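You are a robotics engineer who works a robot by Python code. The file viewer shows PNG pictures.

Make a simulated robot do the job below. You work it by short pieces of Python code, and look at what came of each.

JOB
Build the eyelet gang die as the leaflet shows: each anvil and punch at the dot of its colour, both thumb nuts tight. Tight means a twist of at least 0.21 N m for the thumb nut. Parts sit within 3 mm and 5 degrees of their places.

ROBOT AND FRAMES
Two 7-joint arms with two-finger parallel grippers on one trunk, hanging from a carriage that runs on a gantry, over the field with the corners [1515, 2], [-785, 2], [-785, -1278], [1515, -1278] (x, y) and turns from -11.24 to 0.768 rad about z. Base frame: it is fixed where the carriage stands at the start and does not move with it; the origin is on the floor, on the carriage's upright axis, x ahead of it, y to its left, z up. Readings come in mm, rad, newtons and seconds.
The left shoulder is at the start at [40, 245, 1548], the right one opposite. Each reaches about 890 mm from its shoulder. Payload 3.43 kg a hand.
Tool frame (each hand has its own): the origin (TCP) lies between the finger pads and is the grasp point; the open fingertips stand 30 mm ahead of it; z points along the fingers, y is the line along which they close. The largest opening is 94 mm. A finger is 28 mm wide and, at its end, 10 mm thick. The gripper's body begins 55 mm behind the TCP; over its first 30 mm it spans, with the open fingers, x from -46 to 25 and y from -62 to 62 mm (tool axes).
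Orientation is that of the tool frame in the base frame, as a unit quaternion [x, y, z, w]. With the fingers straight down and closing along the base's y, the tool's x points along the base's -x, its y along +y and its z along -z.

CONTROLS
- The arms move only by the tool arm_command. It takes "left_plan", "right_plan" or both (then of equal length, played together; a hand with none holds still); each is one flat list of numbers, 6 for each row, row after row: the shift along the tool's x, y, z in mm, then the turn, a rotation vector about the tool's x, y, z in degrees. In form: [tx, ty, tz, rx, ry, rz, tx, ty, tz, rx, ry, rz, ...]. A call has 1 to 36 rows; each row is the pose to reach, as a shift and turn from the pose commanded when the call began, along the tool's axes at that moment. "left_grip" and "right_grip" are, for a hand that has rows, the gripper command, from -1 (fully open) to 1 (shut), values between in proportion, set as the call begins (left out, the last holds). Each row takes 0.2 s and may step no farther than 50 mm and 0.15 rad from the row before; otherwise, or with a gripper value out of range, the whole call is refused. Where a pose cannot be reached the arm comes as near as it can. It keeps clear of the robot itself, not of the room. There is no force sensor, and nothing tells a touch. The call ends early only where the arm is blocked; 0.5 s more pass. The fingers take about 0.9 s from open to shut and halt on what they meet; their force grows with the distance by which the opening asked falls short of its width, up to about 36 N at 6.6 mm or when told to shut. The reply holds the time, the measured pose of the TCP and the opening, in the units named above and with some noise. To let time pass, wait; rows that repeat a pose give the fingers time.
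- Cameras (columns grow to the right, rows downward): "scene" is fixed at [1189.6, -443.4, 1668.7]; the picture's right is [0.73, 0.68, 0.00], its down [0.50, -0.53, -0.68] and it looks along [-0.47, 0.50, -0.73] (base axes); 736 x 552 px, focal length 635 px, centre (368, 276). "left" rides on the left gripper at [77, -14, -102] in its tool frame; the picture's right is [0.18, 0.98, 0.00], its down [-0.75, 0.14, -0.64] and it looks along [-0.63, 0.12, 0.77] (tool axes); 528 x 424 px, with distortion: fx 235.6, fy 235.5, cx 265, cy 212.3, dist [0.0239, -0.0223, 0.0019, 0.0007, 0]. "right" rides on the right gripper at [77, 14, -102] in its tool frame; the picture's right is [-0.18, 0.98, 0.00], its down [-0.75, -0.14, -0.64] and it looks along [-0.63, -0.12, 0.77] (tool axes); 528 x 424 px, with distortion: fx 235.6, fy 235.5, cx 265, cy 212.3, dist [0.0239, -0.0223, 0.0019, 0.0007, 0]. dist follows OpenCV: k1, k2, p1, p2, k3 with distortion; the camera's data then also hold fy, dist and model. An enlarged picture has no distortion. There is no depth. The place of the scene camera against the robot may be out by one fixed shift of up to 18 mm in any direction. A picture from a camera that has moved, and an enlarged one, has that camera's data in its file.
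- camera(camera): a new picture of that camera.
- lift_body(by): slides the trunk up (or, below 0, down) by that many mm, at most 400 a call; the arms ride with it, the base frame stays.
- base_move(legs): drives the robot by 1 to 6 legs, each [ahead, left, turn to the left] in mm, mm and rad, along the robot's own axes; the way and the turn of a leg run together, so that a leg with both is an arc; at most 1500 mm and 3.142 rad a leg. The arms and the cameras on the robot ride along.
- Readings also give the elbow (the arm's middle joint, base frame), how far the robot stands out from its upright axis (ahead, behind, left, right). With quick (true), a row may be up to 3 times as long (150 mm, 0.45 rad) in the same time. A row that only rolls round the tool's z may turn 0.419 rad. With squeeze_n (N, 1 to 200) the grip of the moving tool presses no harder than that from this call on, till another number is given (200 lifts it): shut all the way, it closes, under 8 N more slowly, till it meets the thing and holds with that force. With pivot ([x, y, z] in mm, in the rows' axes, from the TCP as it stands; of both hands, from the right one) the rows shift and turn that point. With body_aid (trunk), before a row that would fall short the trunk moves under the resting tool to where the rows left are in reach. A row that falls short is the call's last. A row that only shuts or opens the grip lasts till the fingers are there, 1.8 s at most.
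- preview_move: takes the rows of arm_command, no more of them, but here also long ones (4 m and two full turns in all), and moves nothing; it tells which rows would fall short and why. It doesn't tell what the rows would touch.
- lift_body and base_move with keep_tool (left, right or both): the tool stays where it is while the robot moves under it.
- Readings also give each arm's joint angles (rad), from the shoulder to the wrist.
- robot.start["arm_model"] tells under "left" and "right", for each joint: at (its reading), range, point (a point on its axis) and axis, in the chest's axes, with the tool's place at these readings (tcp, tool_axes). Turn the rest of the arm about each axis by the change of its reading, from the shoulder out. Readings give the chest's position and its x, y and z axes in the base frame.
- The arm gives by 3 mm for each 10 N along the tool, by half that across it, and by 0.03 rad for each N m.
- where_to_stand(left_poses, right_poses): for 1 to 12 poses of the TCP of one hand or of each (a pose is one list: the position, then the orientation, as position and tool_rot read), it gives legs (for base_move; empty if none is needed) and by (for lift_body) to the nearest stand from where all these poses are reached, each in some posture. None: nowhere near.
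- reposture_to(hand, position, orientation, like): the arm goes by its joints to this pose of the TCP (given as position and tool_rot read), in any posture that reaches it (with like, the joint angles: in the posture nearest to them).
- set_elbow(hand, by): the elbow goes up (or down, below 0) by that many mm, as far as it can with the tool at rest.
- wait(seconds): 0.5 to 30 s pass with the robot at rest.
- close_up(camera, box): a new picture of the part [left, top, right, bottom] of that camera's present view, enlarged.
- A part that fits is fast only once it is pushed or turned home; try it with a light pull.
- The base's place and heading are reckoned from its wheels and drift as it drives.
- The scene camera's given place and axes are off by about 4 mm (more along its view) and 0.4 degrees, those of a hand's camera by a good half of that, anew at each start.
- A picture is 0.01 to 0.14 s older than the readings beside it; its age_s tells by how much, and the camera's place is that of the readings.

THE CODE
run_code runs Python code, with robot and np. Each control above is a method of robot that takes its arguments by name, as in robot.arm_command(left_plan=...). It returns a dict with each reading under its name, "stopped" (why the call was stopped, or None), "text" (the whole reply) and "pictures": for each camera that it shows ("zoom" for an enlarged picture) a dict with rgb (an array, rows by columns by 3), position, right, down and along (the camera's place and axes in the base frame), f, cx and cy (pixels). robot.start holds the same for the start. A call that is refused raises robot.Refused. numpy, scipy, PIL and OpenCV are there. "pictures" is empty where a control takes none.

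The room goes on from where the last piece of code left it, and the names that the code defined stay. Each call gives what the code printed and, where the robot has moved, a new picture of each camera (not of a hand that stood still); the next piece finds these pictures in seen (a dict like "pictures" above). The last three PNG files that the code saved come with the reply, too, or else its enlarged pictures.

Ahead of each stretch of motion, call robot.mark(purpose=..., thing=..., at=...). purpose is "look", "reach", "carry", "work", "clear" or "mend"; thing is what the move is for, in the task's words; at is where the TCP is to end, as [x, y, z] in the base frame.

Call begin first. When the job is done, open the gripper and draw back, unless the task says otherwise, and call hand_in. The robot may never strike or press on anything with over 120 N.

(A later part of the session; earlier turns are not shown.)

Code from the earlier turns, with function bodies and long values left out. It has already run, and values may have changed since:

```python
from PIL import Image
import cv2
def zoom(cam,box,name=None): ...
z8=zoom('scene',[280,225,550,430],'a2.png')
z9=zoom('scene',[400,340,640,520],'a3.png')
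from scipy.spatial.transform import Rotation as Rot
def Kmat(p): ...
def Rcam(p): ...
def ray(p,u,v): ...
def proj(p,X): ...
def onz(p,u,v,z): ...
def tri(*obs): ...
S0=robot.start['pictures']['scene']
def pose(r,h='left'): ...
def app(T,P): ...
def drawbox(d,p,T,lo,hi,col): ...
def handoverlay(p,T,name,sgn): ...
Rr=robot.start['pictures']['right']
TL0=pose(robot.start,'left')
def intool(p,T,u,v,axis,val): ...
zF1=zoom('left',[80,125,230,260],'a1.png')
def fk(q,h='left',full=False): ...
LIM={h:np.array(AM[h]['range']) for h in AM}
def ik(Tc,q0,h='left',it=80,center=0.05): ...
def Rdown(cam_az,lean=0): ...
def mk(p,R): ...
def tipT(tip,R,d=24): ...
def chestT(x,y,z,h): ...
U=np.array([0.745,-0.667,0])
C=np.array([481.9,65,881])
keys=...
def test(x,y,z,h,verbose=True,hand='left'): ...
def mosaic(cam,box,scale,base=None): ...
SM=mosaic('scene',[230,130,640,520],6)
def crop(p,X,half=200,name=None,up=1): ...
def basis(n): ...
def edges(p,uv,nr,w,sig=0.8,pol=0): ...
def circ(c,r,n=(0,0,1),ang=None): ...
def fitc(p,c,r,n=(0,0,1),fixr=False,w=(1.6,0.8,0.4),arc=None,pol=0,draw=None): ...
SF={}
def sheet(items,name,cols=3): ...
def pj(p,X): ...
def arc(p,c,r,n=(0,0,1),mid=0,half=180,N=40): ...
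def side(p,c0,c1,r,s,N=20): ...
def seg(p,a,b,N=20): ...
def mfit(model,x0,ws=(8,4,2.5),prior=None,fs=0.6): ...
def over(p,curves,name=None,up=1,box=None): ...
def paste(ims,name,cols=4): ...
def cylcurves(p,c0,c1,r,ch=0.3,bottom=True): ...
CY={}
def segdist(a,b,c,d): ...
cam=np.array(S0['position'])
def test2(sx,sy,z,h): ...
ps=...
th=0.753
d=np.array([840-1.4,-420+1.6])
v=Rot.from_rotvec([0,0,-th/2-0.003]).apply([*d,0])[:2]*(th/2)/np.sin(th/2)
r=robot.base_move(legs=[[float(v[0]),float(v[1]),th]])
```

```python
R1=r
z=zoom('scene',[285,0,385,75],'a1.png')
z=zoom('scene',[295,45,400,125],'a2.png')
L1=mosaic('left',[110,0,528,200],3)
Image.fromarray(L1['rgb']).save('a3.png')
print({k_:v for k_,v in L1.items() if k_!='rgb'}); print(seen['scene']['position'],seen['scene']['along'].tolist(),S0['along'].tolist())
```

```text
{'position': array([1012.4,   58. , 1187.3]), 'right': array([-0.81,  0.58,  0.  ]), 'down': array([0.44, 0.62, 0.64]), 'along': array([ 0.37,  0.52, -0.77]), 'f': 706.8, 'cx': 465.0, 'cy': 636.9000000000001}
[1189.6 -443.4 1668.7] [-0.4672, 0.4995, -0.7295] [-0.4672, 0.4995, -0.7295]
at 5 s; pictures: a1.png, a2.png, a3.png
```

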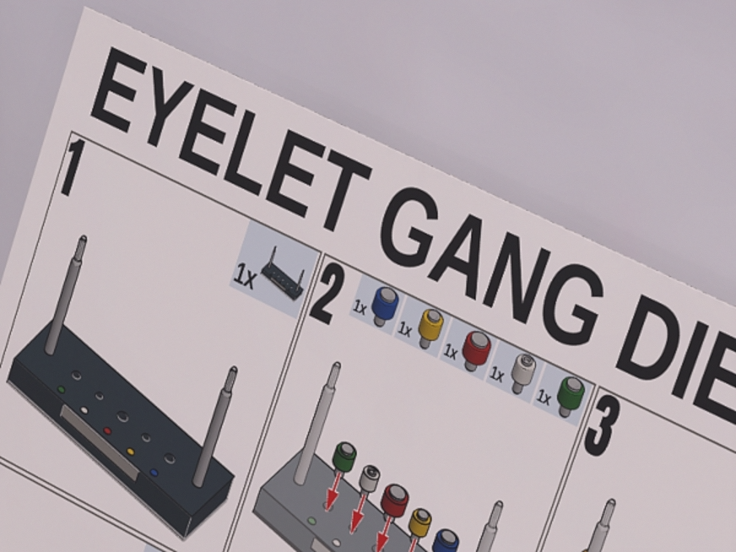

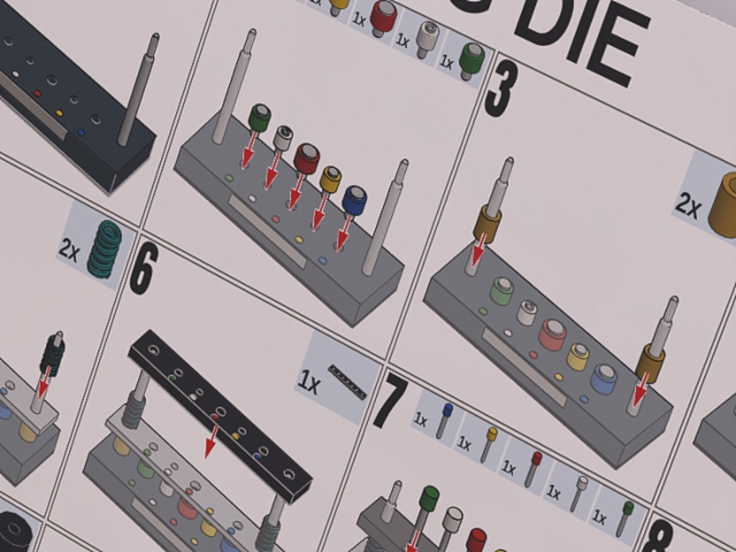

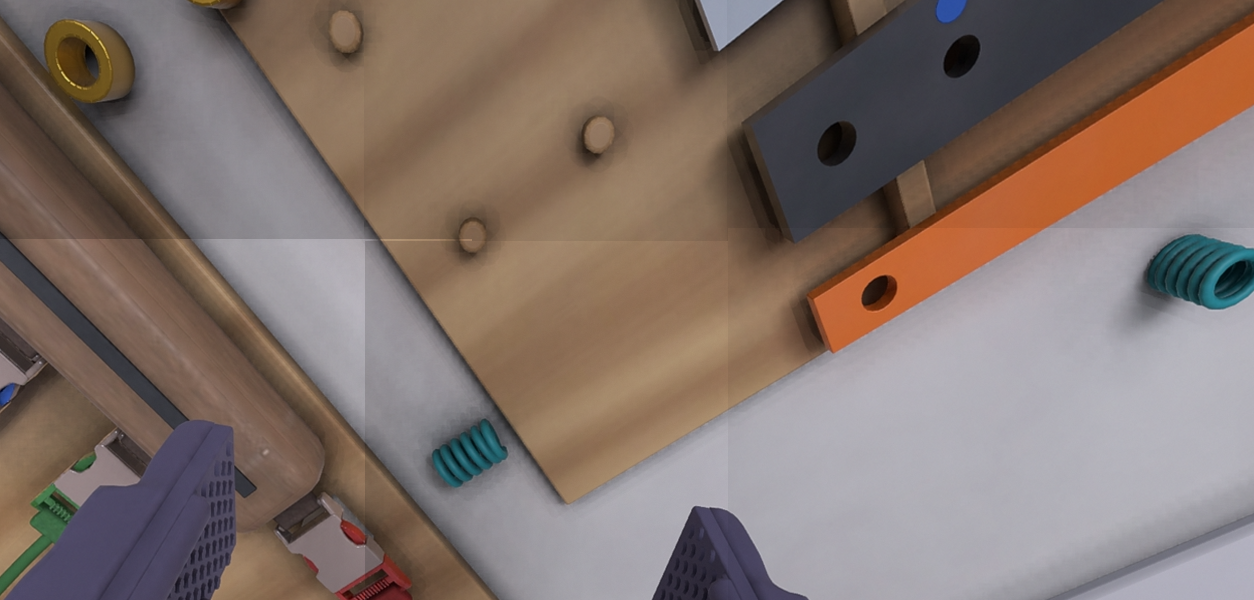

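```python
for nm,u,v,zz,rr,sp in [('k2',837,143,891,6.35,SF['k2'][0]),('kb',962,56,891,5.35,SF['kb'][0]),('o2',879,293,887,6.5,SF['o2'][0]),('sp2',79,61,878,6.5,np.r_[CY['sp2'][:2],878.2])]:
    c,rr,e=fitc(L1,onz(L1,u,v,zz),rr)
    s_=onz(SM,*proj(SM,sp),zz)
    print(nm,c,round(2*rr,2),'scene',s_,'diff',c-s_, tri((L1,*proj(L1,c)),(SM,*proj(SM,sp))))
print(onz(L1,568,502,862),onz(z9,646,64,862))
print(onz(L1,470,454,866),onz(z9,640,154,866))
print(onz(L1,1230,275,886),onz(z8,574,67,886))
```

```text
k2 [923.04 153.51 891.  ] 12.75 scene [919.9  150.28 891.  ] diff [3.14 3.23 0.  ] (array([919.  , 155.95, 883.36]), [1.67, 1.67])
kb [882.97 153.44 891.  ] 10.75 scene [879.93 150.16 891.  ] diff [3.04 3.27 0.  ] (array([877.62, 156.65, 881.84]), [1.24, 1.24])
o2 [922.96 213.39 887.  ] 13.04 scene [919.66 210.03 887.  ] diff [3.3  3.36 0.  ] (array([917.93, 218.79, 876.44]), [1.84, 1.84])
sp2 [1121.86  -14.72  878.  ] 13.3 scene [1117.86  -16.08  878.  ] diff [3.99 1.36 0.  ] (array([1119.65,  -15.4 ,  878.96]), [2.03, 2.03])
[1074.02  236.55  862.  ] [1070.29  234.01  862.  ]
[1098.91  183.8   866.  ] [1094.86  180.48  866.  ]
[809.56 286.54 886.  ] [803.92 286.83 886.  ]
at 5 s; pictures: none, as the robot has not moved
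```

```python
from scipy.spatial.transform import Slerp
from scipy.ndimage import gaussian_filter1d
inv=np.linalg.inv
OFF=np.array([3.2,3.2,0])
MOUNT=np.array([77,-14,-102.])
Tm=pose(R1);print(Tm[:3,3], np.array(L1['position'])-Tm[:3,:3]@MOUNT, app(chestT(*R1['chest position'],0.7667),fk(R1['left_joint angles'])[:3,3]))
Tcmd=mk([1058.9,121.8,1086.5],Rdown(180+np.degrees(0.767)))
# ---- world for clearance checks
DIE=dict(C=np.array([482.5,67.2,881.]),az=-41.7)
def dieT(): return mk(DIE['C'],Rot.from_rotvec([0,0,np.radians(DIE['az'])]).as_matrix())
def dp(u,n=0,h=0): return app(dieT(),[u,n,h])[0]
W={}
def wbox(nm,lo,hi,T=np.eye(4)): W[nm]=('b',np.array(lo,float),np.array(hi,float),inv(T))
def wcyl(nm,xy,r,z0,z1): W[nm]=('c',np.array(xy[:2],float),r,z0,z1)
wbox('table',[60,-100,800],[2000,440,856]);wbox('wall',[-500,440,0],[2000,600,2000]);wbox('tray',[677,-73,856],[1074,236,862])
wbox('arack',[697,-57,862],[935,-27,877]);wbox('prack',[697,4,862],[935,30,891])
wbox('stripper',[690,60,862],[944,105,886]);wbox('black',[690,130,862],[944,174,891]);wbox('orange',[690,199,862],[944,223,887])
wbox('board',[1139,-80,856],[1700,430,866]);wbox('cushion',[1148,-70,866],[1230,230,900])
wbox('leaflet',[215,0,0],[640,6,305],mk([0,228,856],Rot.from_rotvec([-np.radians(30),0,0]).as_matrix()))
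def wdie():
    wbox('base',[-136,-46,-25],[136,46,0],dieT());z=DIE['C'][2]
    for s,nm in ((-1,'far'),(1,'near')): wcyl(nm+'post',dp(108*s),6,z,z+92);wcyl(nm+'tip',dp(108*s),4,z,z+111)
wdie()
AR={'red':13,'blue':12,'green':11,'white':9,'yellow':10};UU={'green':-68,'white':-34,'red':0,'yellow':34,'blue':68}
for nm,x in (('red',765),('blue',815),('green',865),('white',915)): wcyl('a_'+nm,(x,-41.7),AR[nm],877,891)
for nm,x in (('green',765),('white',815),('red',865)): wcyl('p_'+nm,(x,18),9,891,926)
wcyl('p_blue',(640.7,138.7),9,856,922);wcyl('sp1',(1067,-5),11,862,885);wcyl('sp2',(1121.5,-14),11,856,879);wcyl('nut1',(986,-35),15,862,878);wcyl('nut2',(1043,-63),15,862,878);wcyl('springS',(808,288),11,856,888)
def sdf(o,X):
    if o[0]=='b':
        Y=app(o[3],X);q=np.maximum(o[1]-Y,Y-o[2])
    else:
        q=np.c_[np.linalg.norm(X[:,:2]-o[1],axis=1)-o[2],np.maximum(o[3]-X[:,2],X[:,2]-o[4])]
    return np.linalg.norm(np.maximum(q,0),axis=1)+np.minimum(q.max(1),0)
def boxpts(lo,hi,st=5):
    g=np.stack(np.meshgrid(*[np.linspace(a,b,max(2,int(np.ceil((b-a)/st))+1)) for a,b in zip(lo,hi)],indexing='ij'),-1).reshape(-1,3)
    return g[(np.isclose(g,lo)|np.isclose(g,hi)).any(1)]
TCAM=mk(MOUNT,Rcam({'right':[0.18,.98,0],'down':[-.75,.14,-.64],'along':[-.63,.12,.77]}))
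_a=np.linspace(0,2*np.pi,30,endpoint=False)
HB={'body':np.r_[boxpts([-25,-50,-100],[25,50,-55]),boxpts([-46,-20,-100],[-25,20,-55])],
 'cam':np.r_[app(TCAM,boxpts([-18,-18,-30],[18,18,2])),boxpts([38,-22,-125],[80,0,-108])],
 'wrist':np.concatenate([np.c_[rr*np.cos(_a),rr*np.sin(_a),zz+0*_a] for zz,rr in [(-100,38),(-110,42),(-125,42),(-140,44),(-155,55),(-170,62),(-190,65),(-210,62),(-230,50)]])}
def handpts(w):
    f=np.r_[boxpts([-13,w/2,5],[13,w/2+10,30],4),boxpts([-14,w/2,-55],[14,w/2+15.5,5])]
    return {'fing':np.r_[f,f*[1,-1,1]],**HB}
def clear(Ts,w,ignore=(),held=None,top=5):
    H=handpts(w);res={}
    if held is not None: H['held']=held
    for i,T in enumerate(Ts):
        for hn,P in H.items():
            X=app(T,P);cen=X.mean(0)[None];rad=np.linalg.norm(X-cen,axis=1).max()
            for on,o in W.items():
                if on in ignore or (hn,on) in ignore or sdf(o,cen)[0]>rad+30: continue
                d=sdf(o,X).min()
                if d<res.get((hn,on),(1e9,))[0]: res[(hn,on)]=(round(float(d),1),i)
    return sorted([(v[0],k_[0],k_[1],v[1]) for k_,v in res.items()])[:top]
def path(wps,T0=None,v=42,w=0.125,blend=45,ease=True):
    Ts=[Tcmd if T0 is None else T0]+list(wps)
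    P=np.array([T[:3,3] for T in Ts]);R=Rot.from_matrix([T[:3,:3] for T in Ts])
    L=np.maximum(np.maximum(np.linalg.norm(np.diff(P,axis=0),axis=1),(R[:-1].inv()*R[1:]).magnitude()*v/w),1e-3)
    S=np.r_[0,np.cumsum(L)];sl=Slerp(S,R)
    at=lambda s:(np.array([np.interp(s,S,P[:,j]) for j in range(3)]),sl(min(max(s,0),S[-1])))
    D=[]
    for s in np.linspace(0,S[-1],max(int(S[-1]/2),20)):
        p_,r_=at(s)
        for i in range(1,len(S)-1):
            b=min(blend,0.45*L[i-1],0.45*L[i])
            if abs(s-S[i])<b:
                t=(s-S[i]+b)/(2*b);pa,ra=at(S[i]-b);pb,rb=at(S[i]+b)
                p_=(1-t)**2*pa+2*t*(1-t)*P[i]+t*t*pb
                r_=R[i]*Rot.from_rotvec((1-t)**2*(R[i].inv()*ra).as_rotvec()+t*t*(R[i].inv()*rb).as_rotvec())
        D.append((p_,r_))
    DP=np.array([d[0] for d in D]);DR=Rot.concatenate([d[1] for d in D])
    c=np.r_[0,np.cumsum(np.maximum(np.linalg.norm(np.diff(DP,axis=0),axis=1)/v,(DR[:-1].inv()*DR[1:]).magnitude()/w)+1e-9)]
    n=1
    while True:
        i=np.arange(n);sp=np.minimum(np.minimum(1,(i+1)*0.5),0.3+(n-1-i)*0.35) if ease else np.ones(n)
        if sp.sum()>=c[-1]: break
        n+=1
    cs=np.minimum(np.cumsum(sp)/sp.sum()*c[-1],c[-1]);s2=Slerp(c,DR)
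    out=[mk([np.interp(x,c,DP[:,j]) for j in range(3)],s2(x).as_matrix()) for x in cs];out[-1]=Ts[-1].copy()
    return out
def rows(Ts,T0=None):
    Ti=inv(Tcmd if T0 is None else T0);o=[]
    for T in Ts:
        D=Ti@T;o+=list(D[:3,3])+list(np.degrees(Rot.from_matrix(D[:3,:3]).as_rotvec()))
    return [round(float(x),4) for x in o]
gripv=lambda w:float(np.clip(1-2*w/94,-1,1))
LOG=[]
def run(Ts,width=None,**kw):
    global Tcmd,last
    assert len(Ts)<=36,len(Ts)
    if width is not None: kw['left_grip']=gripv(width)
    r=robot.arm_command(left_plan=rows(Ts),**kw);Tcmd=Ts[-1].copy();last=r;LOG.append((Tcmd.copy(),r))
    Tm=pose(r);extra=[l for l in r['text'].split('\n') if not l.startswith(('time','left_','right_','trunk tr','robot x','stands','chest'))]
    print('n',len(Ts),'t',r['time'],'pos',Tm[:3,3],'err',Tm[:3,3]-Tcmd[:3,3],'rot',np.degrees(Rot.from_matrix(Tm[:3,:3]@Tcmd[:3,:3].T).as_rotvec()),'w',r['left_width'],'q',np.array(r['left_joint angles']),'chest',r['chest position'][2],r['stopped'],extra)
    return r
def prev(Ts):
    if len(Ts)>36: Ts=[Ts[i] for i in np.unique(np.linspace(0,len(Ts)-1,36).round().astype(int))]
    print('preview:',robot.preview_move(left_plan=rows(Ts))['text'])
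tip=lambda p,az,lean=0:tipT(p,Rdown(az,lean),30)
Hw=tip([915,-41.5,915],270)
P1=path([tip([925,-25,965],268),Hw]);print(len(P1),clear(P1,42));prev(P1)
```

```text
[1059.2  121.8 1087.1] [1058.17  121.48 1085.3 ] [[1057.44  122.98 1088.01]]
9 [(25.3, 'fing', 'a_green', 8), (26.9, 'fing', 'a_white', 8), (38.0, 'fing', 'arack', 8), (38.5, 'fing', 'p_red', 7), (40.4, 'fing', 'prack', 8)]
preview: every row is in reach
at 5 s; pictures: scene
```

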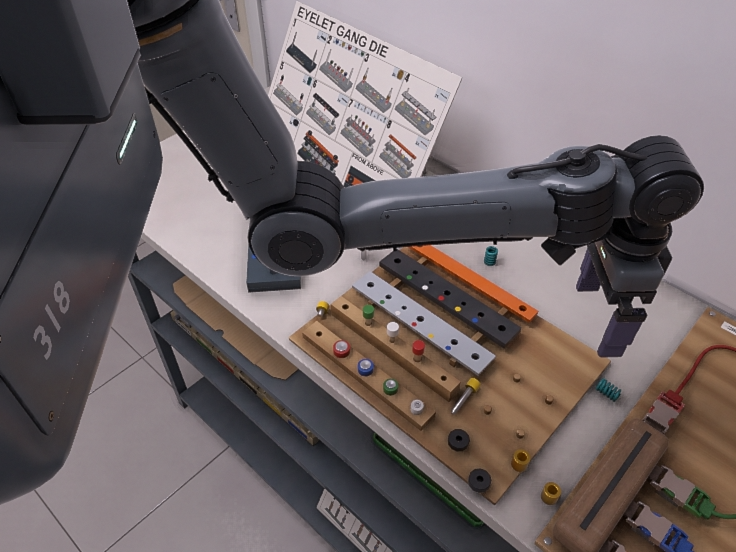

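```python
robot.mark(purpose='reach',thing='white anvil',at=[915,-41.5,910])
r=run(P1,width=42)
print(list(r['pictures'].keys()), inv(pose(r))@np.r_[r['pictures']['left']['position'],1] if 'left' in r['pictures'] else '')
```

```text
n 9 t 7.5 pos [914.6 -40.7 944.5] err [-0.4  0.8 -0.5] rot [-0.08 -0.08  0.  ] w 41.5 q [-0.35 -0.03 -0.1   1.77  0.38 -1.41  0.51] chest 1549.5 None ["left joints allow a turn about the tool's z of: [5.934, -1.222]"]
[]
at 7 s; pictures: scene, left
```

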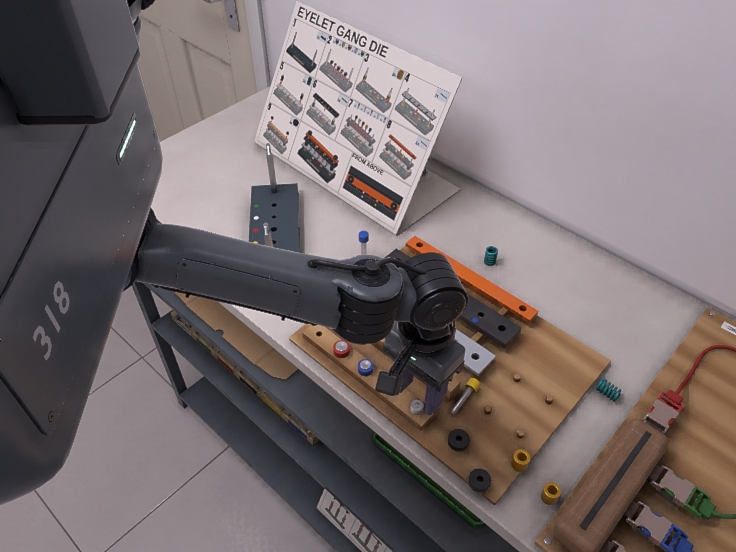

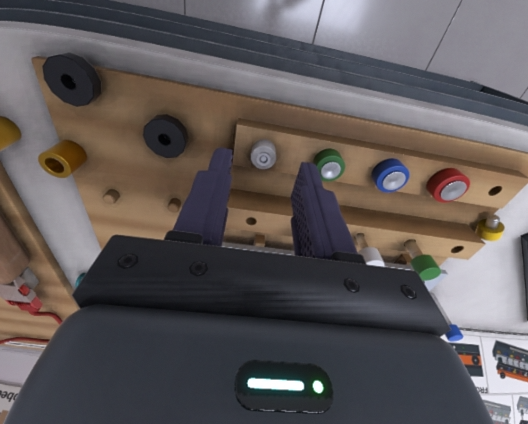

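```python
SN=[]
def snap(box=(0,0,528,270),scale=3,name='a1.png',show=1.0):
    p=mosaic('left',box,scale);p['R']=Rcam(p);p['Tcmd']=Tcmd.copy();p['Tm']=pose(last);p['w']=last['left_width'];p['given']=mk(p['position'],p['R']);SN.append(p)
    if name: Image.fromarray(p['rgb'] if show==1 else cv2.resize(p['rgb'],None,fx=show,fy=show,interpolation=cv2.INTER_AREA)).save(name)
    return p
L2=snap((0,30,528,290),3)
for nm,T in (('cmd',L2['Tcmd']),('meas',L2['Tm'])):
    D=inv(T)@L2['given'];print(nm,D[:3,3],np.degrees(Rot.from_matrix(D[:3,:3]@TCAM[:3,:3].T).as_rotvec()))
D=inv(pose(R1))@mk(L1['position'],Rcam(L1));print(D[:3,3],np.degrees(Rot.from_matrix(D[:3,:3]@TCAM[:3,:3].T).as_rotvec()))
D=inv(TL0)@mk(zF1['position'],Rcam(zF1));print(D[:3,3],np.degrees(Rot.from_matrix(D[:3,:3]@TCAM[:3,:3].T).as_rotvec()))
```

```text
cmd [  76.5  -13.2 -101.1] [-0.02 -0.01 -0.03]
meas [  77.44  -13.74 -101.47] [-0.11 -0.09 -0.03]
[  77.96  -13.52 -100.2 ] [ 0.03 -0.04 -0.11]
[  76.2  -13.9 -100.1] [ 0.09  0.06 -0.11]
at 7 s; pictures: a1.png
```

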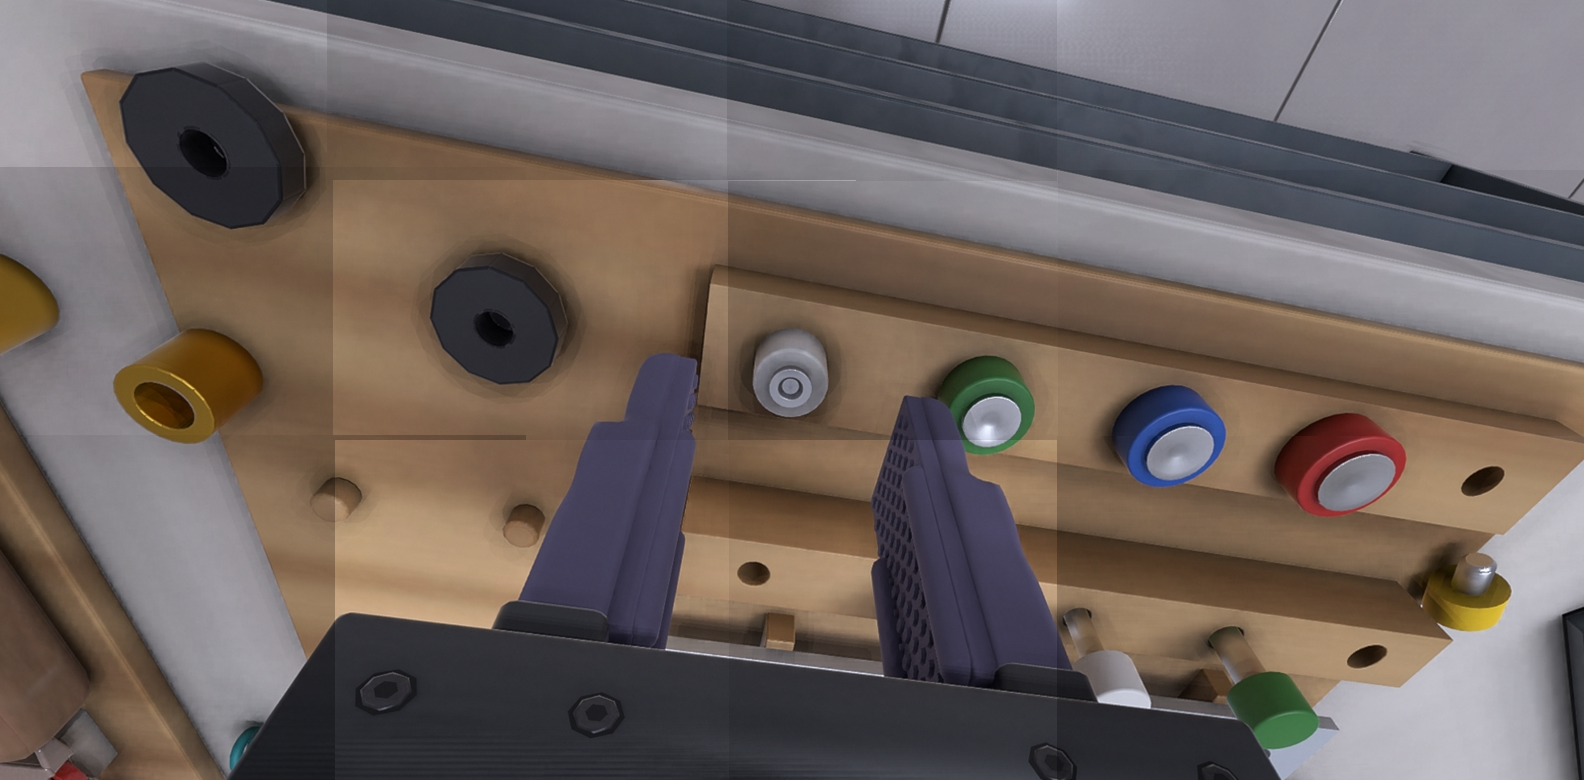

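```python
def mosaic(cam,box,scale):
    Wd,H=(736,552) if cam=='scene' else (528,424)
    f0,cx0,cy0=(634.8,368.,276.) if cam=='scene' else (235.6,265.,212.3)
    tw,th=Wd/scale,H/scale
    nx=max(1,int(np.ceil((box[2]-box[0])/(tw*0.8))));ny=max(1,int(np.ceil((box[3]-box[1])/(th*0.8))))
    shp=(int((box[3]-box[1])*scale),int((box[2]-box[0])*scale));out=np.zeros(shp+(3,),np.float32);ws=np.zeros(shp,np.float32)
    ramp=lambda n:np.clip((np.minimum(np.arange(n),np.arange(n)[::-1])-2)/70,0,1)**2
    wt=np.outer(ramp(H),ramp(Wd)).astype(np.float32);P=None
    for j in range(ny):
        for i in range(nx):
            cx=box[0]+(i+.5)*(box[2]-box[0])/nx;cy=box[1]+(j+.5)*(box[3]-box[1])/ny
            cx=min(max(cx,tw/2),Wd-tw/2);cy=min(max(cy,th/2),H-th/2)
            p=zoom(cam,[int(round(v)) for v in (cx-tw/2,cy-th/2,cx+tw/2,cy+th/2)])
            if P is None:
                P={k:p[k] for k in ('position','right','down','along')};P['f']=f0*scale;P['cx']=(cx0-box[0])*scale;P['cy']=(cy0-box[1])*scale
            Hm=Kmat(P)@Rcam(P).T@Rcam(p)@inv(Kmat(p))
            w=cv2.warpPerspective(p['rgb'].astype(np.float32),Hm,shp[::-1],flags=cv2.INTER_CUBIC);m=cv2.warpPerspective(wt,Hm,shp[::-1])
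            out+=w*m[...,None];ws+=m
    P['rgb']=np.clip(out/np.maximum(ws,1e-9)[...,None],0,255).astype(np.uint8);return P
def setcam(p,T):
    q=dict(p);q['position']=T[:3,3].copy();q['R']=T[:3,:3].copy();q['right'],q['down'],q['along']=T[:3,:3].T.copy();return q
def camT(p): return mk(p['position'],Rcam(p))
def anv(p,c,r,h=12): return cylcurves(p,c,np.array(c)+[0,0,h],r)
x0={'white':(790,384),'green':(991,414),'blue':(1175,445),'red':(1348,474)}
ims=[];AN={}
for nm,(u,v) in x0.items():
    c=onz(L2,u,v,889)
    m=lambda t:anv(L2,[t[0],t[1],877],t[2],t[3])
    x,e=mfit(m,[c[0],c[1],AR[nm],12],ws=(5,3,2));print(nm,x,e);ims.append(over(L2,m(x),up=2,box='auto'));AN[nm]=x
paste(ims,'a1.png')
for nm,u,v,zz,rr in [('ar1',1482,481,877,5.1),('pr1',1366,656,891,5.6),('pr2',753,573,891,4.7)]:
    c,rr,e=fitc(L2,onz(L2,u,v,zz),rr);print(nm,c,2*rr,'scene',onz(SM,*proj(SM,SF[nm][0]),zz))
Tc=L2['given']@inv(TCAM)
for nm,u,v,ax,val in [('R tip+x',905,397,1,20.75),('R tip-x',871,503,1,20.75),('L tip+x',697,360,1,-20.75)]: print(nm,intool(L2,Tc,u,v,ax,val))
```

```text
white [914.41 -38.62   9.28  10.43] 0.10622788112716423
green [863.67 -39.69  10.98  12.36] 0.14488426660489206
blue [812.65 -39.47  12.22  10.03] 0.14799470636888695
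red [761.88 -39.74  13.03  11.48] 0.2243939157726676
ar1 [710.89 -39.8  877.  ] 10.421220321995515 scene [711.5  -45.17 877.  ]
pr1 [710.83  21.33 891.  ] 11.32885061797738 scene [711.37  14.85 891.  ]
pr2 [914.48  21.69 891.  ] 9.46082682325364 scene [911.71  15.44 891.  ]
R tip+x [13.36 20.75 28.06]
R tip-x [-14.15  20.75  28.45]
L tip+x [ 21.34 -20.75  12.31]
at 7 s; pictures: a1.png
```

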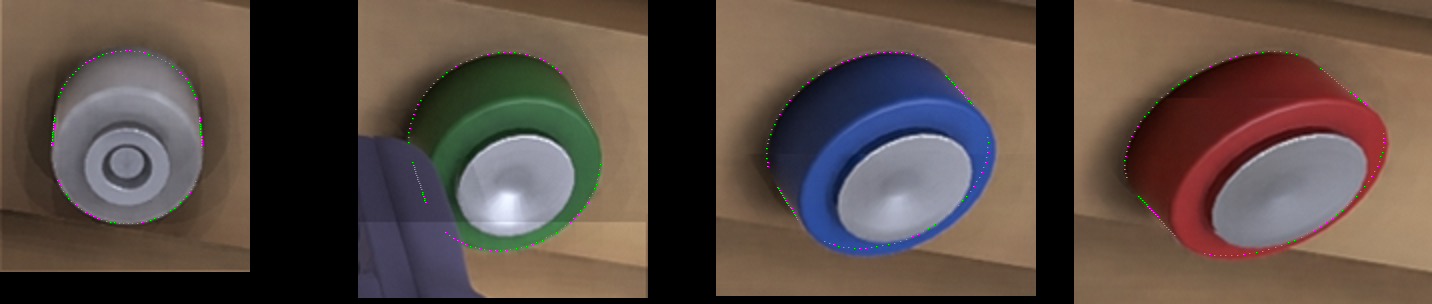

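```python
wbox('table',[60,-100,800],[2000,440,858]);wbox('tray',[677,-73,856],[1074,236,865]);wbox('arack',[697,-57,862],[935,-26,880]);wbox('prack',[697,4,862],[935,34,894])
wbox('stripper',[690,60,862],[944,105,888]);wbox('black',[690,130,862],[944,174,893]);wbox('orange',[690,199,862],[944,223,889])
for nm,x in (('red',764.2),('blue',814.2),('green',864.2)): wcyl('a_'+nm,(x,-41),AR[nm],880,894)
for nm,x in (('green',764),('white',814),('red',864)): wcyl('p_'+nm,(x,19),9,894,929)
wcyl('p_blue',(640.7,138.7),9,856,925);DIE['C'][2]=882;wdie();W.pop('a_white')
def shut(**kw): return run([Tcmd],width=0,**kw)
def cylpts(c0,c1,r,N=12,M=5):
    return np.concatenate([circ(c,r,np.array(c1,float)-c0,np.linspace(0,2*np.pi,N,endpoint=False)) for c in np.linspace(np.array(c0,float),c1,M)])
G=tip([914.1,-41,882.7],270)
robot.mark(purpose='reach',thing='white anvil',at=G[:3,3].tolist())
run(path([G],v=25));shut()
held=app(inv(G),np.r_[cylpts([914.1,-41,880],[914.1,-41,892],9),cylpts([914.1,-41,866],[914.1,-41,880],4)])
AZ=DIE['az']+360
H=tip(dp(-34,0,24),AZ)
P=path([tip([914.1,-41,965],270),tip(dp(-25,0,85),AZ),H],blend=40);print(len(P),clear(P,16,held=held,top=8));prev(P)
```

```text
n 3 t 8.4 pos [913.6 -39.5 914.2] err [-0.5  1.5  1.5] rot [-0.08 -0.08  0.  ] w 41.5 q [-0.32 -0.07 -0.05  1.66  0.34 -1.32  0.49] chest 1549.5 None ["left joints allow a turn about the tool's z of: [6.283, -0.698]"]
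n 1 t 9.4 pos [913.6 -39.6 914.2] err [-0.5  1.4  1.5] rot [-0.   -0.16  0.  ] w 16.2 q [-0.32 -0.07 -0.05  1.66  0.34 -1.32  0.49] chest 1549.5 None ["left joints allow a turn about the tool's z of: [6.283, -0.698]"]
16 [(6.4, 'held', 'arack', 0), (7.3, 'held', 'base', 15), (20.7, 'held', 'p_green', 5), (21.4, 'held', 'tray', 0), (22.8, 'fing', 'a_green', 0), (23.1, 'fing', 'arack', 0), (24.0, 'body', 'fartip', 15), (24.0, 'fing', 'base', 15)]
preview: every row is in reach
at 9 s; pictures: scene, left
```

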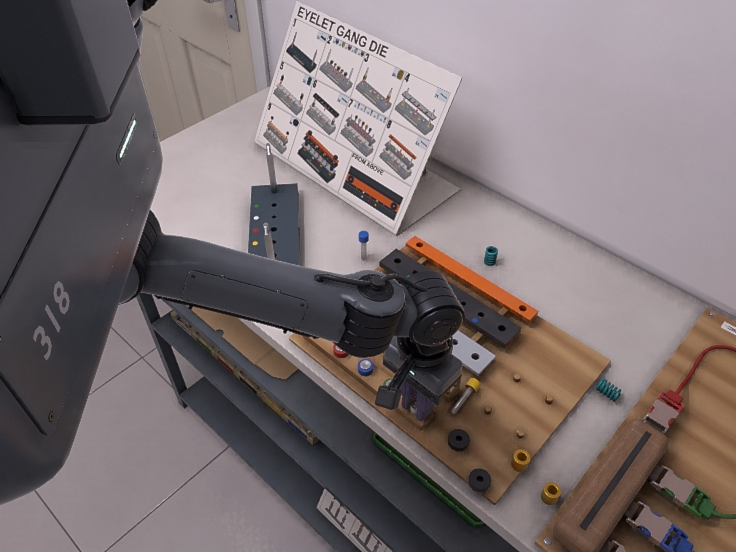

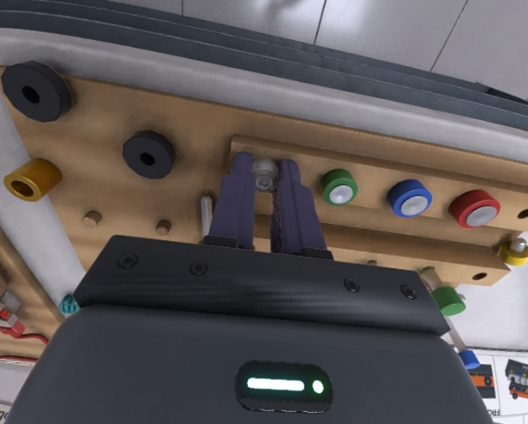

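```python
L3=snap((100,110,528,300),3)
D=inv(L3['Tcmd'])@L3['given'];print(L3['position'],D[:3,3])
def adj(p,d):
    T=camT(p);T2=mk(T[:3,3]+d[:3],Rot.from_rotvec(np.radians(d[3:6])).as_matrix()@T[:3,:3]);return setcam(p,T2)
def rackmodel(p,t):
    L=[]
    for i,nm in enumerate(('red','blue','green')):
        c=np.array([t[2*i],t[2*i+1],880.]);L+=[(p,arc(p,c,AR[nm],mid=0,half=75)),(p,arc(p,c+[0,0,t[6]],AR[nm]-4,mid=0,half=180))]
    L.append((p,arc(p,np.array([t[7],t[8],894.]),5.58)))
    return L
t0=[764.2,-41.2,814.2,-41,864.2,-41.1,14,714.2,19.5]
m=lambda t:rackmodel(L2,t[:9])+rackmodel(adj(L3,t[9:]),t[:9])
x,e=mfit(m,t0+[0]*6,ws=(8,5,3,2),prior=[100]*9+[3,3,3,.1,.1,.1]);print(x,e)
over(L3,m(x),'a1.png')
z=zoom('left',[220,135,310,205],'a2.png')
```

```text
[ 927.2 -117.4 1015.4] [  76.4  -13.1 -102.7]
[764.61 -41.01 814.66 -40.92 864.71 -40.85  13.84 714.98  18.62   0.49  -0.23  -0.57  -0.08   0.15  -0.01] 0.10000076905873845
at 9 s; pictures: a1.png, a2.png
```

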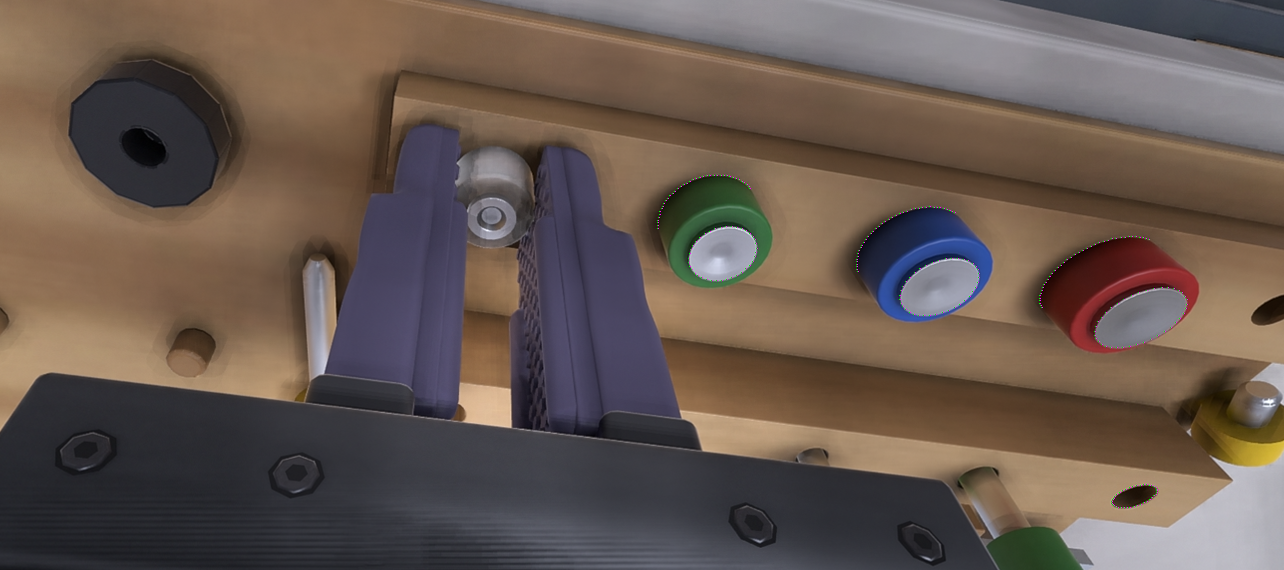

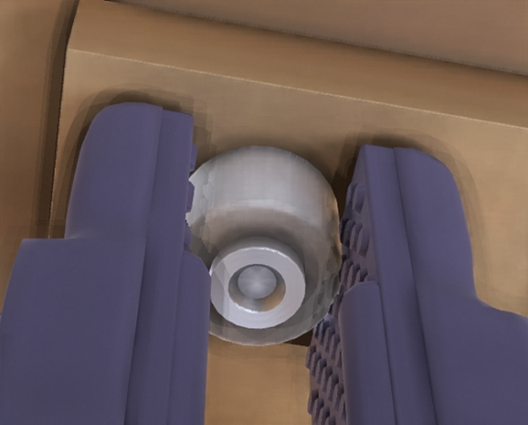

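```python
robot.mark(purpose='carry',thing='white anvil',at=tip(dp(-34,0,3),AZ)[:3,3].tolist())
run(P)
L4=snap((120,0,420,280),4)
print(L4['position'],(inv(L4['Tcmd'])@L4['given'])[:3,3])
```

```text
n 16 t 14.9 pos [457.2  90.2 936.4] err [0.09 0.38 0.4 ] rot [ 0.21 -0.08 -0.24] w 16.2 q [-0.79  0.69  0.58  1.26 -0.99 -0.43  2.19] chest 1546.8 None ["left joints allow a turn about the tool's z of: [6.109, -4.887]"]
[ 522.8   48.6 1036.8] [  76.46  -12.92 -100.8 ]
at 15 s; pictures: scene, left, a1.png
```

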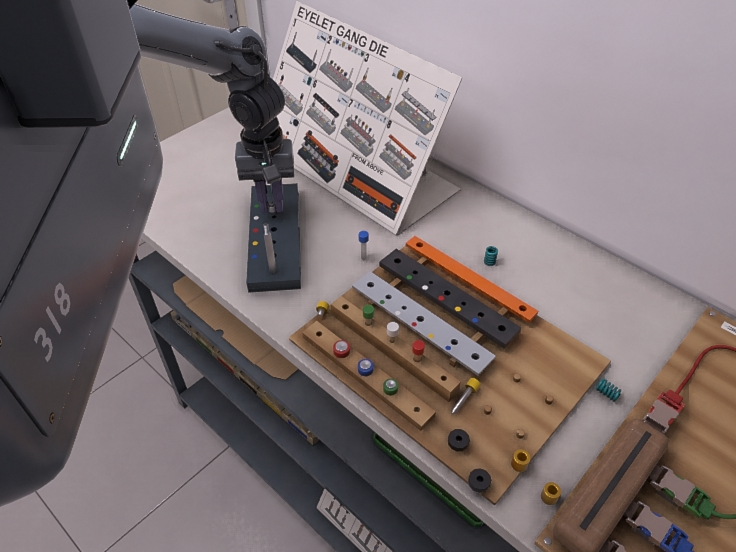

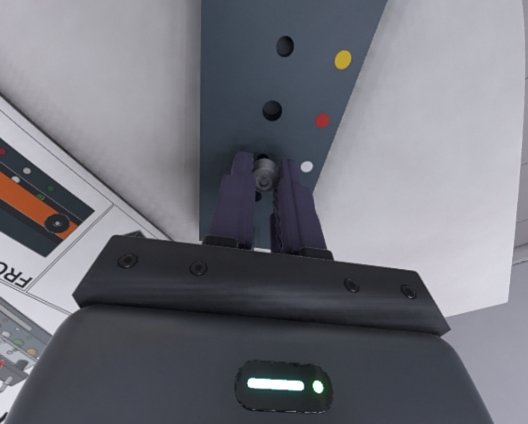

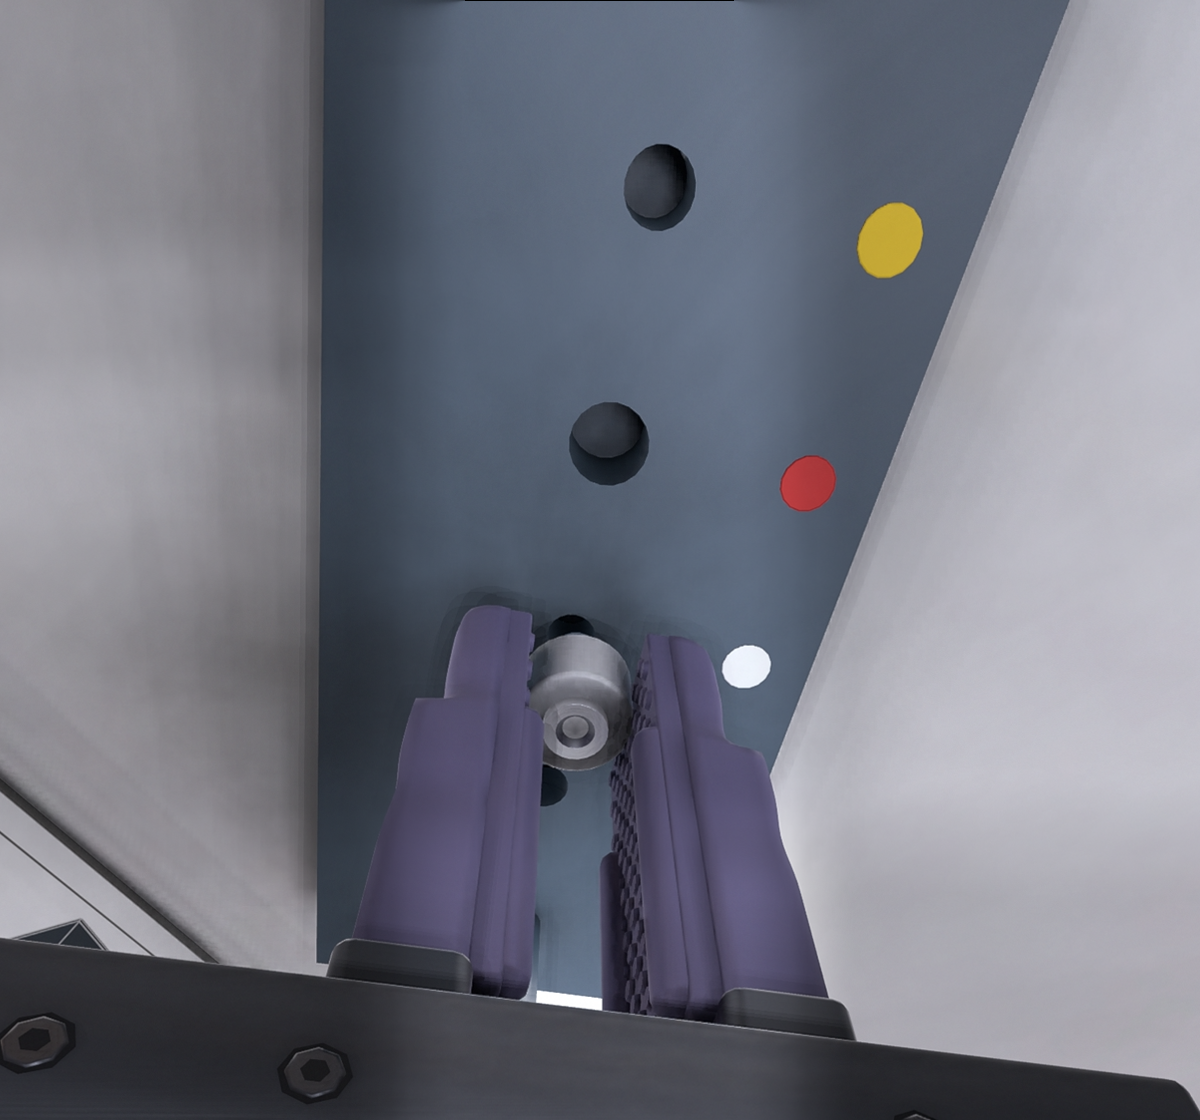

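```python
HR={'green':5.25,'white':4.25,'red':6.25,'yellow':4.75,'blue':5.75}
def dT(T,d): return mk(T[:3,3]+d[:3],Rot.from_rotvec(np.radians(d[3:6])).as_matrix()@T[:3,:3])
def diecurves(p,T,holes=(),dots=(),lines=()):
    n=T[:3,2];L=[arc(p,app(T,[UU[c],0,0])[0],HR[c],n) for c in holes]+[arc(p,app(T,[UU[c],-33,0.1])[0],4.5,n) for c in dots]
    L+=[seg(p,*app(T,[a,b])) for a,b in lines]
    return [(p,x) for x in L]
def fitdie(p,holes=(),dots=(),lines=(),T0=None,ws=(14,7,3,2),tp=0.05,extra=None):
    T0=dieT() if T0 is None else T0
    m=lambda t:diecurves(p,dT(T0,t),holes,dots,lines)+(extra(dT(T0,t)) if extra else [])
    x,e=mfit(m,np.zeros(6),ws=ws,prior=[10,10,10,tp,tp,2]);T=dT(T0,x)
    print('die',T[:3,3],'az',round(np.degrees(np.arctan2(T[1,0],T[0,0])),2),'tilt',x[3:5],'res',round(e,2));return T,m(x)
for u,v,rr in [(660,187,4.75),(609,443,6.25),(890,240,4.5),(808,483,4.5),(746,666,4.5)]:
    c,rr,e=fitc(L4,onz(L4,u,v,882),rr);print(c,app(inv(dieT()),c)[0],2*rr)
print([app(inv(dieT()),onz(L4,u,v,882))[0] for u,v in [(324,20),(317,960),(1060,20),(780,762),(570,993)]])
Td,cv=fitdie(L4,('yellow','red'),('yellow','red','white'))
def inhand(p,T_from,X): return app(camT(p)@inv(T_from),X)[0]
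zb=L4['position'][2]-134.8
m=lambda t:[(L4,arc(L4,np.array([t[0],t[1],zb+14]),t[2])),(L4,arc(L4,np.array([t[0],t[1],zb]),9,mid=0,half=55)),(L4,arc(L4,np.array([t[0],t[1],zb+11.8]),8.8,mid=180,half=35))]
c=onz(L4,575,730,zb+14);x,e=mfit(m,[c[0],c[1],5],ws=(5,3,2));print(x,e,'hole',app(Td,[-34,0,0]),zb)
over(L4,cv+m(x),'a1.png',box=[400,100,1000,850],up=1.3)
```

```text
[505.99  46.81 882.  ] [31.1  0.4  0. ] 9.646809663110245
[480.82  69.34 882.  ] [-2.68  0.47  0.  ] 12.573629378195472
[484.07  22.29 882.  ] [ 31.05 -32.48   0.  ] 8.819430566011594
[458.91  44.88 882.  ] [ -2.77 -32.35   0.  ] 8.903211244156408
[433.67  67.41 882.  ] [-36.59 -32.33   0.  ] 8.866307441438005
[array([40.19, 45.07,  0.  ]), array([-130.83,   45.15,    0.  ]), array([ 56.63, -44.17,   0.  ]), array([-55.87, -45.2 ,   0.  ]), array([-131.31,  -16.15,    0.  ])]
die [480.58  69.44 881.14] az -41.82 tilt [ 0.   -0.01] res 0.31
[456.64  90.14   5.04] 0.35523394142243747 hole [[455.24  92.11 881.14]] 902.0
at 15 s; pictures: a1.png
```

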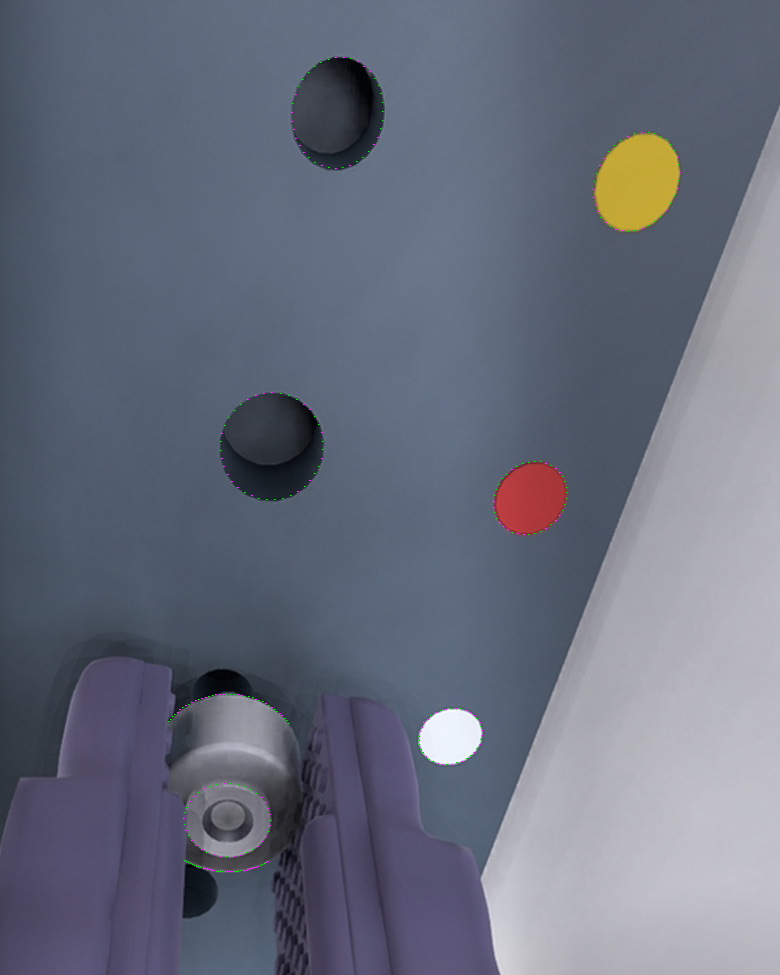

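```python
DIE['C']=Td[:3,3].copy();DIE['az']=-41.82;AZ=DIE['az']+360;wdie()
def sh(d,T=None):
    T=(Tcmd if T is None else T).copy();T[:3,3]+=np.array(d,float);return T
Xa=np.array([x[0],x[1],zb]);Tfrom=camT(L4)
run([sh([-1.4,1.97,-4]),sh([-1.4,1.97,-7])])
L5=snap((220,10,400,230),3,name=None)
Td,cv=fitdie(L5,('yellow','red'),('yellow','red','white'))
print('anvil',inhand(L5,Tfrom,Xa),'hole',app(Td,[-34,0,0])[0],(inv(L5['Tcmd'])@L5['given'])[:3,3])
over(L5,cv,'a1.png')
```

```text
n 2 t 15.6 pos [456.3  93.  929.2] err [0.59 1.21 0.2 ] rot [ 0.21 -0.08 -0.24] w 16.2 q [-0.76  0.69  0.56  1.23 -0.98 -0.42  2.17] chest 1546.7 None ["left joints allow a turn about the tool's z of: [6.109, -4.887]"]
die [481.03  71.67 880.59] az -41.92 tilt [ 0.   -0.01] res 0.25
anvil [456.25  95.01 895.25] hole [455.73  94.38 880.58] [  75.24  -15.49 -101.1 ]
at 16 s; pictures: scene, left, a1.png
```

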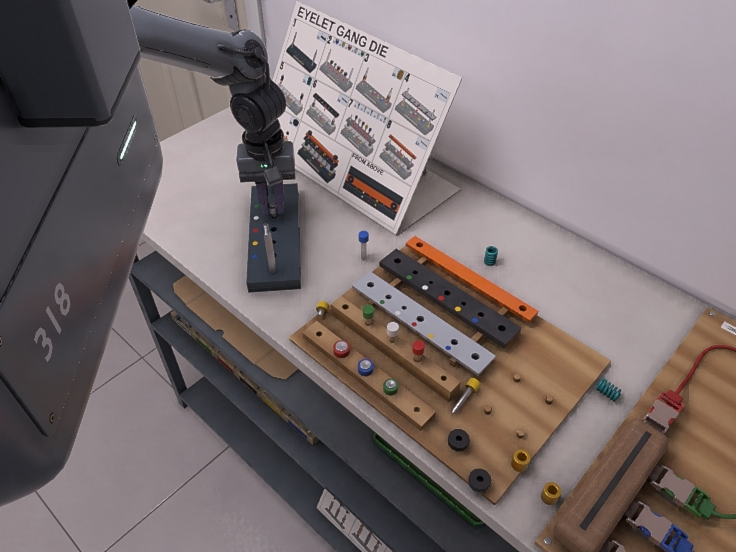

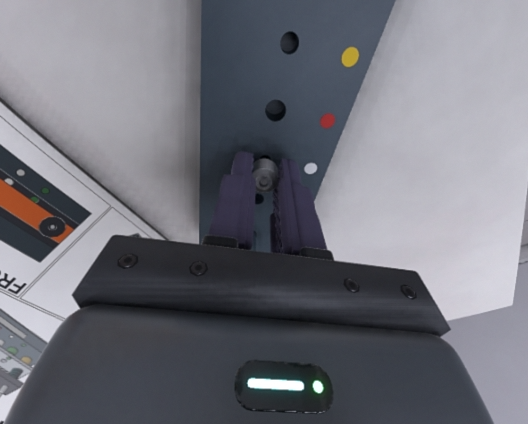

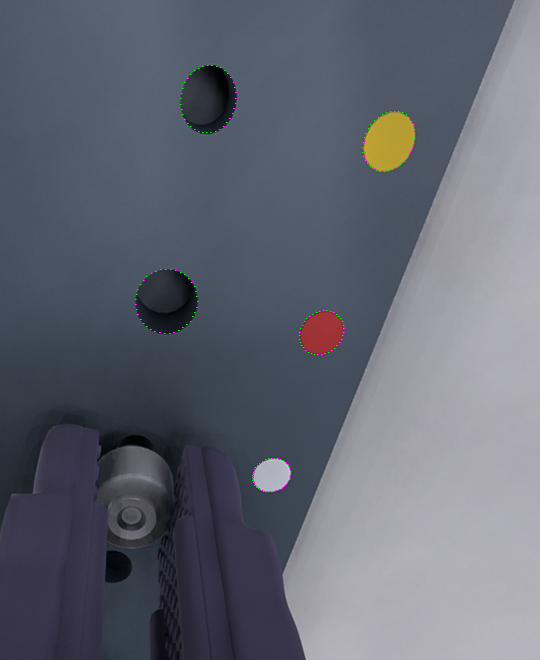

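```python
run([sh([-0.5,-0.6,-2]),sh([-0.5,-0.6,-7]),sh([-0.5,-0.6,-12]),sh([-0.5,-0.6,-15.7])])
L6=snap((220,10,400,230),3,name=None)
Td,cv=fitdie(L6,('yellow','red'),('yellow','red','white'))
print('anvil',inhand(L6,Tfrom,Xa),'hole',app(Td,[-34,0,0])[0],(inv(L6['Tcmd'])@L6['given'])[:3,3])
over(L6,cv,'a1.png')
z=zoom('scene',[235,170,325,240],'a2.png')
```

```text
n 4 t 16.6 pos [455.6  91.4 915.7] err [0.39 0.21 2.4 ] rot [ 0.17 -0.19 -0.24] w 16.2 q [-0.72  0.69  0.53  1.17 -0.95 -0.41  2.14] chest 1547.0 None ["left joints allow a turn about the tool's z of: [6.109, -4.887]"]
die [480.2   70.76 882.  ] az -41.77 tilt [ 0.   -0.01] res 0.28
anvil [454.81  92.89 881.87] hole [454.85  93.41 881.99] [  75.52  -14.13 -103.4 ]
at 17 s; pictures: scene, left, a1.png, a2.png
```

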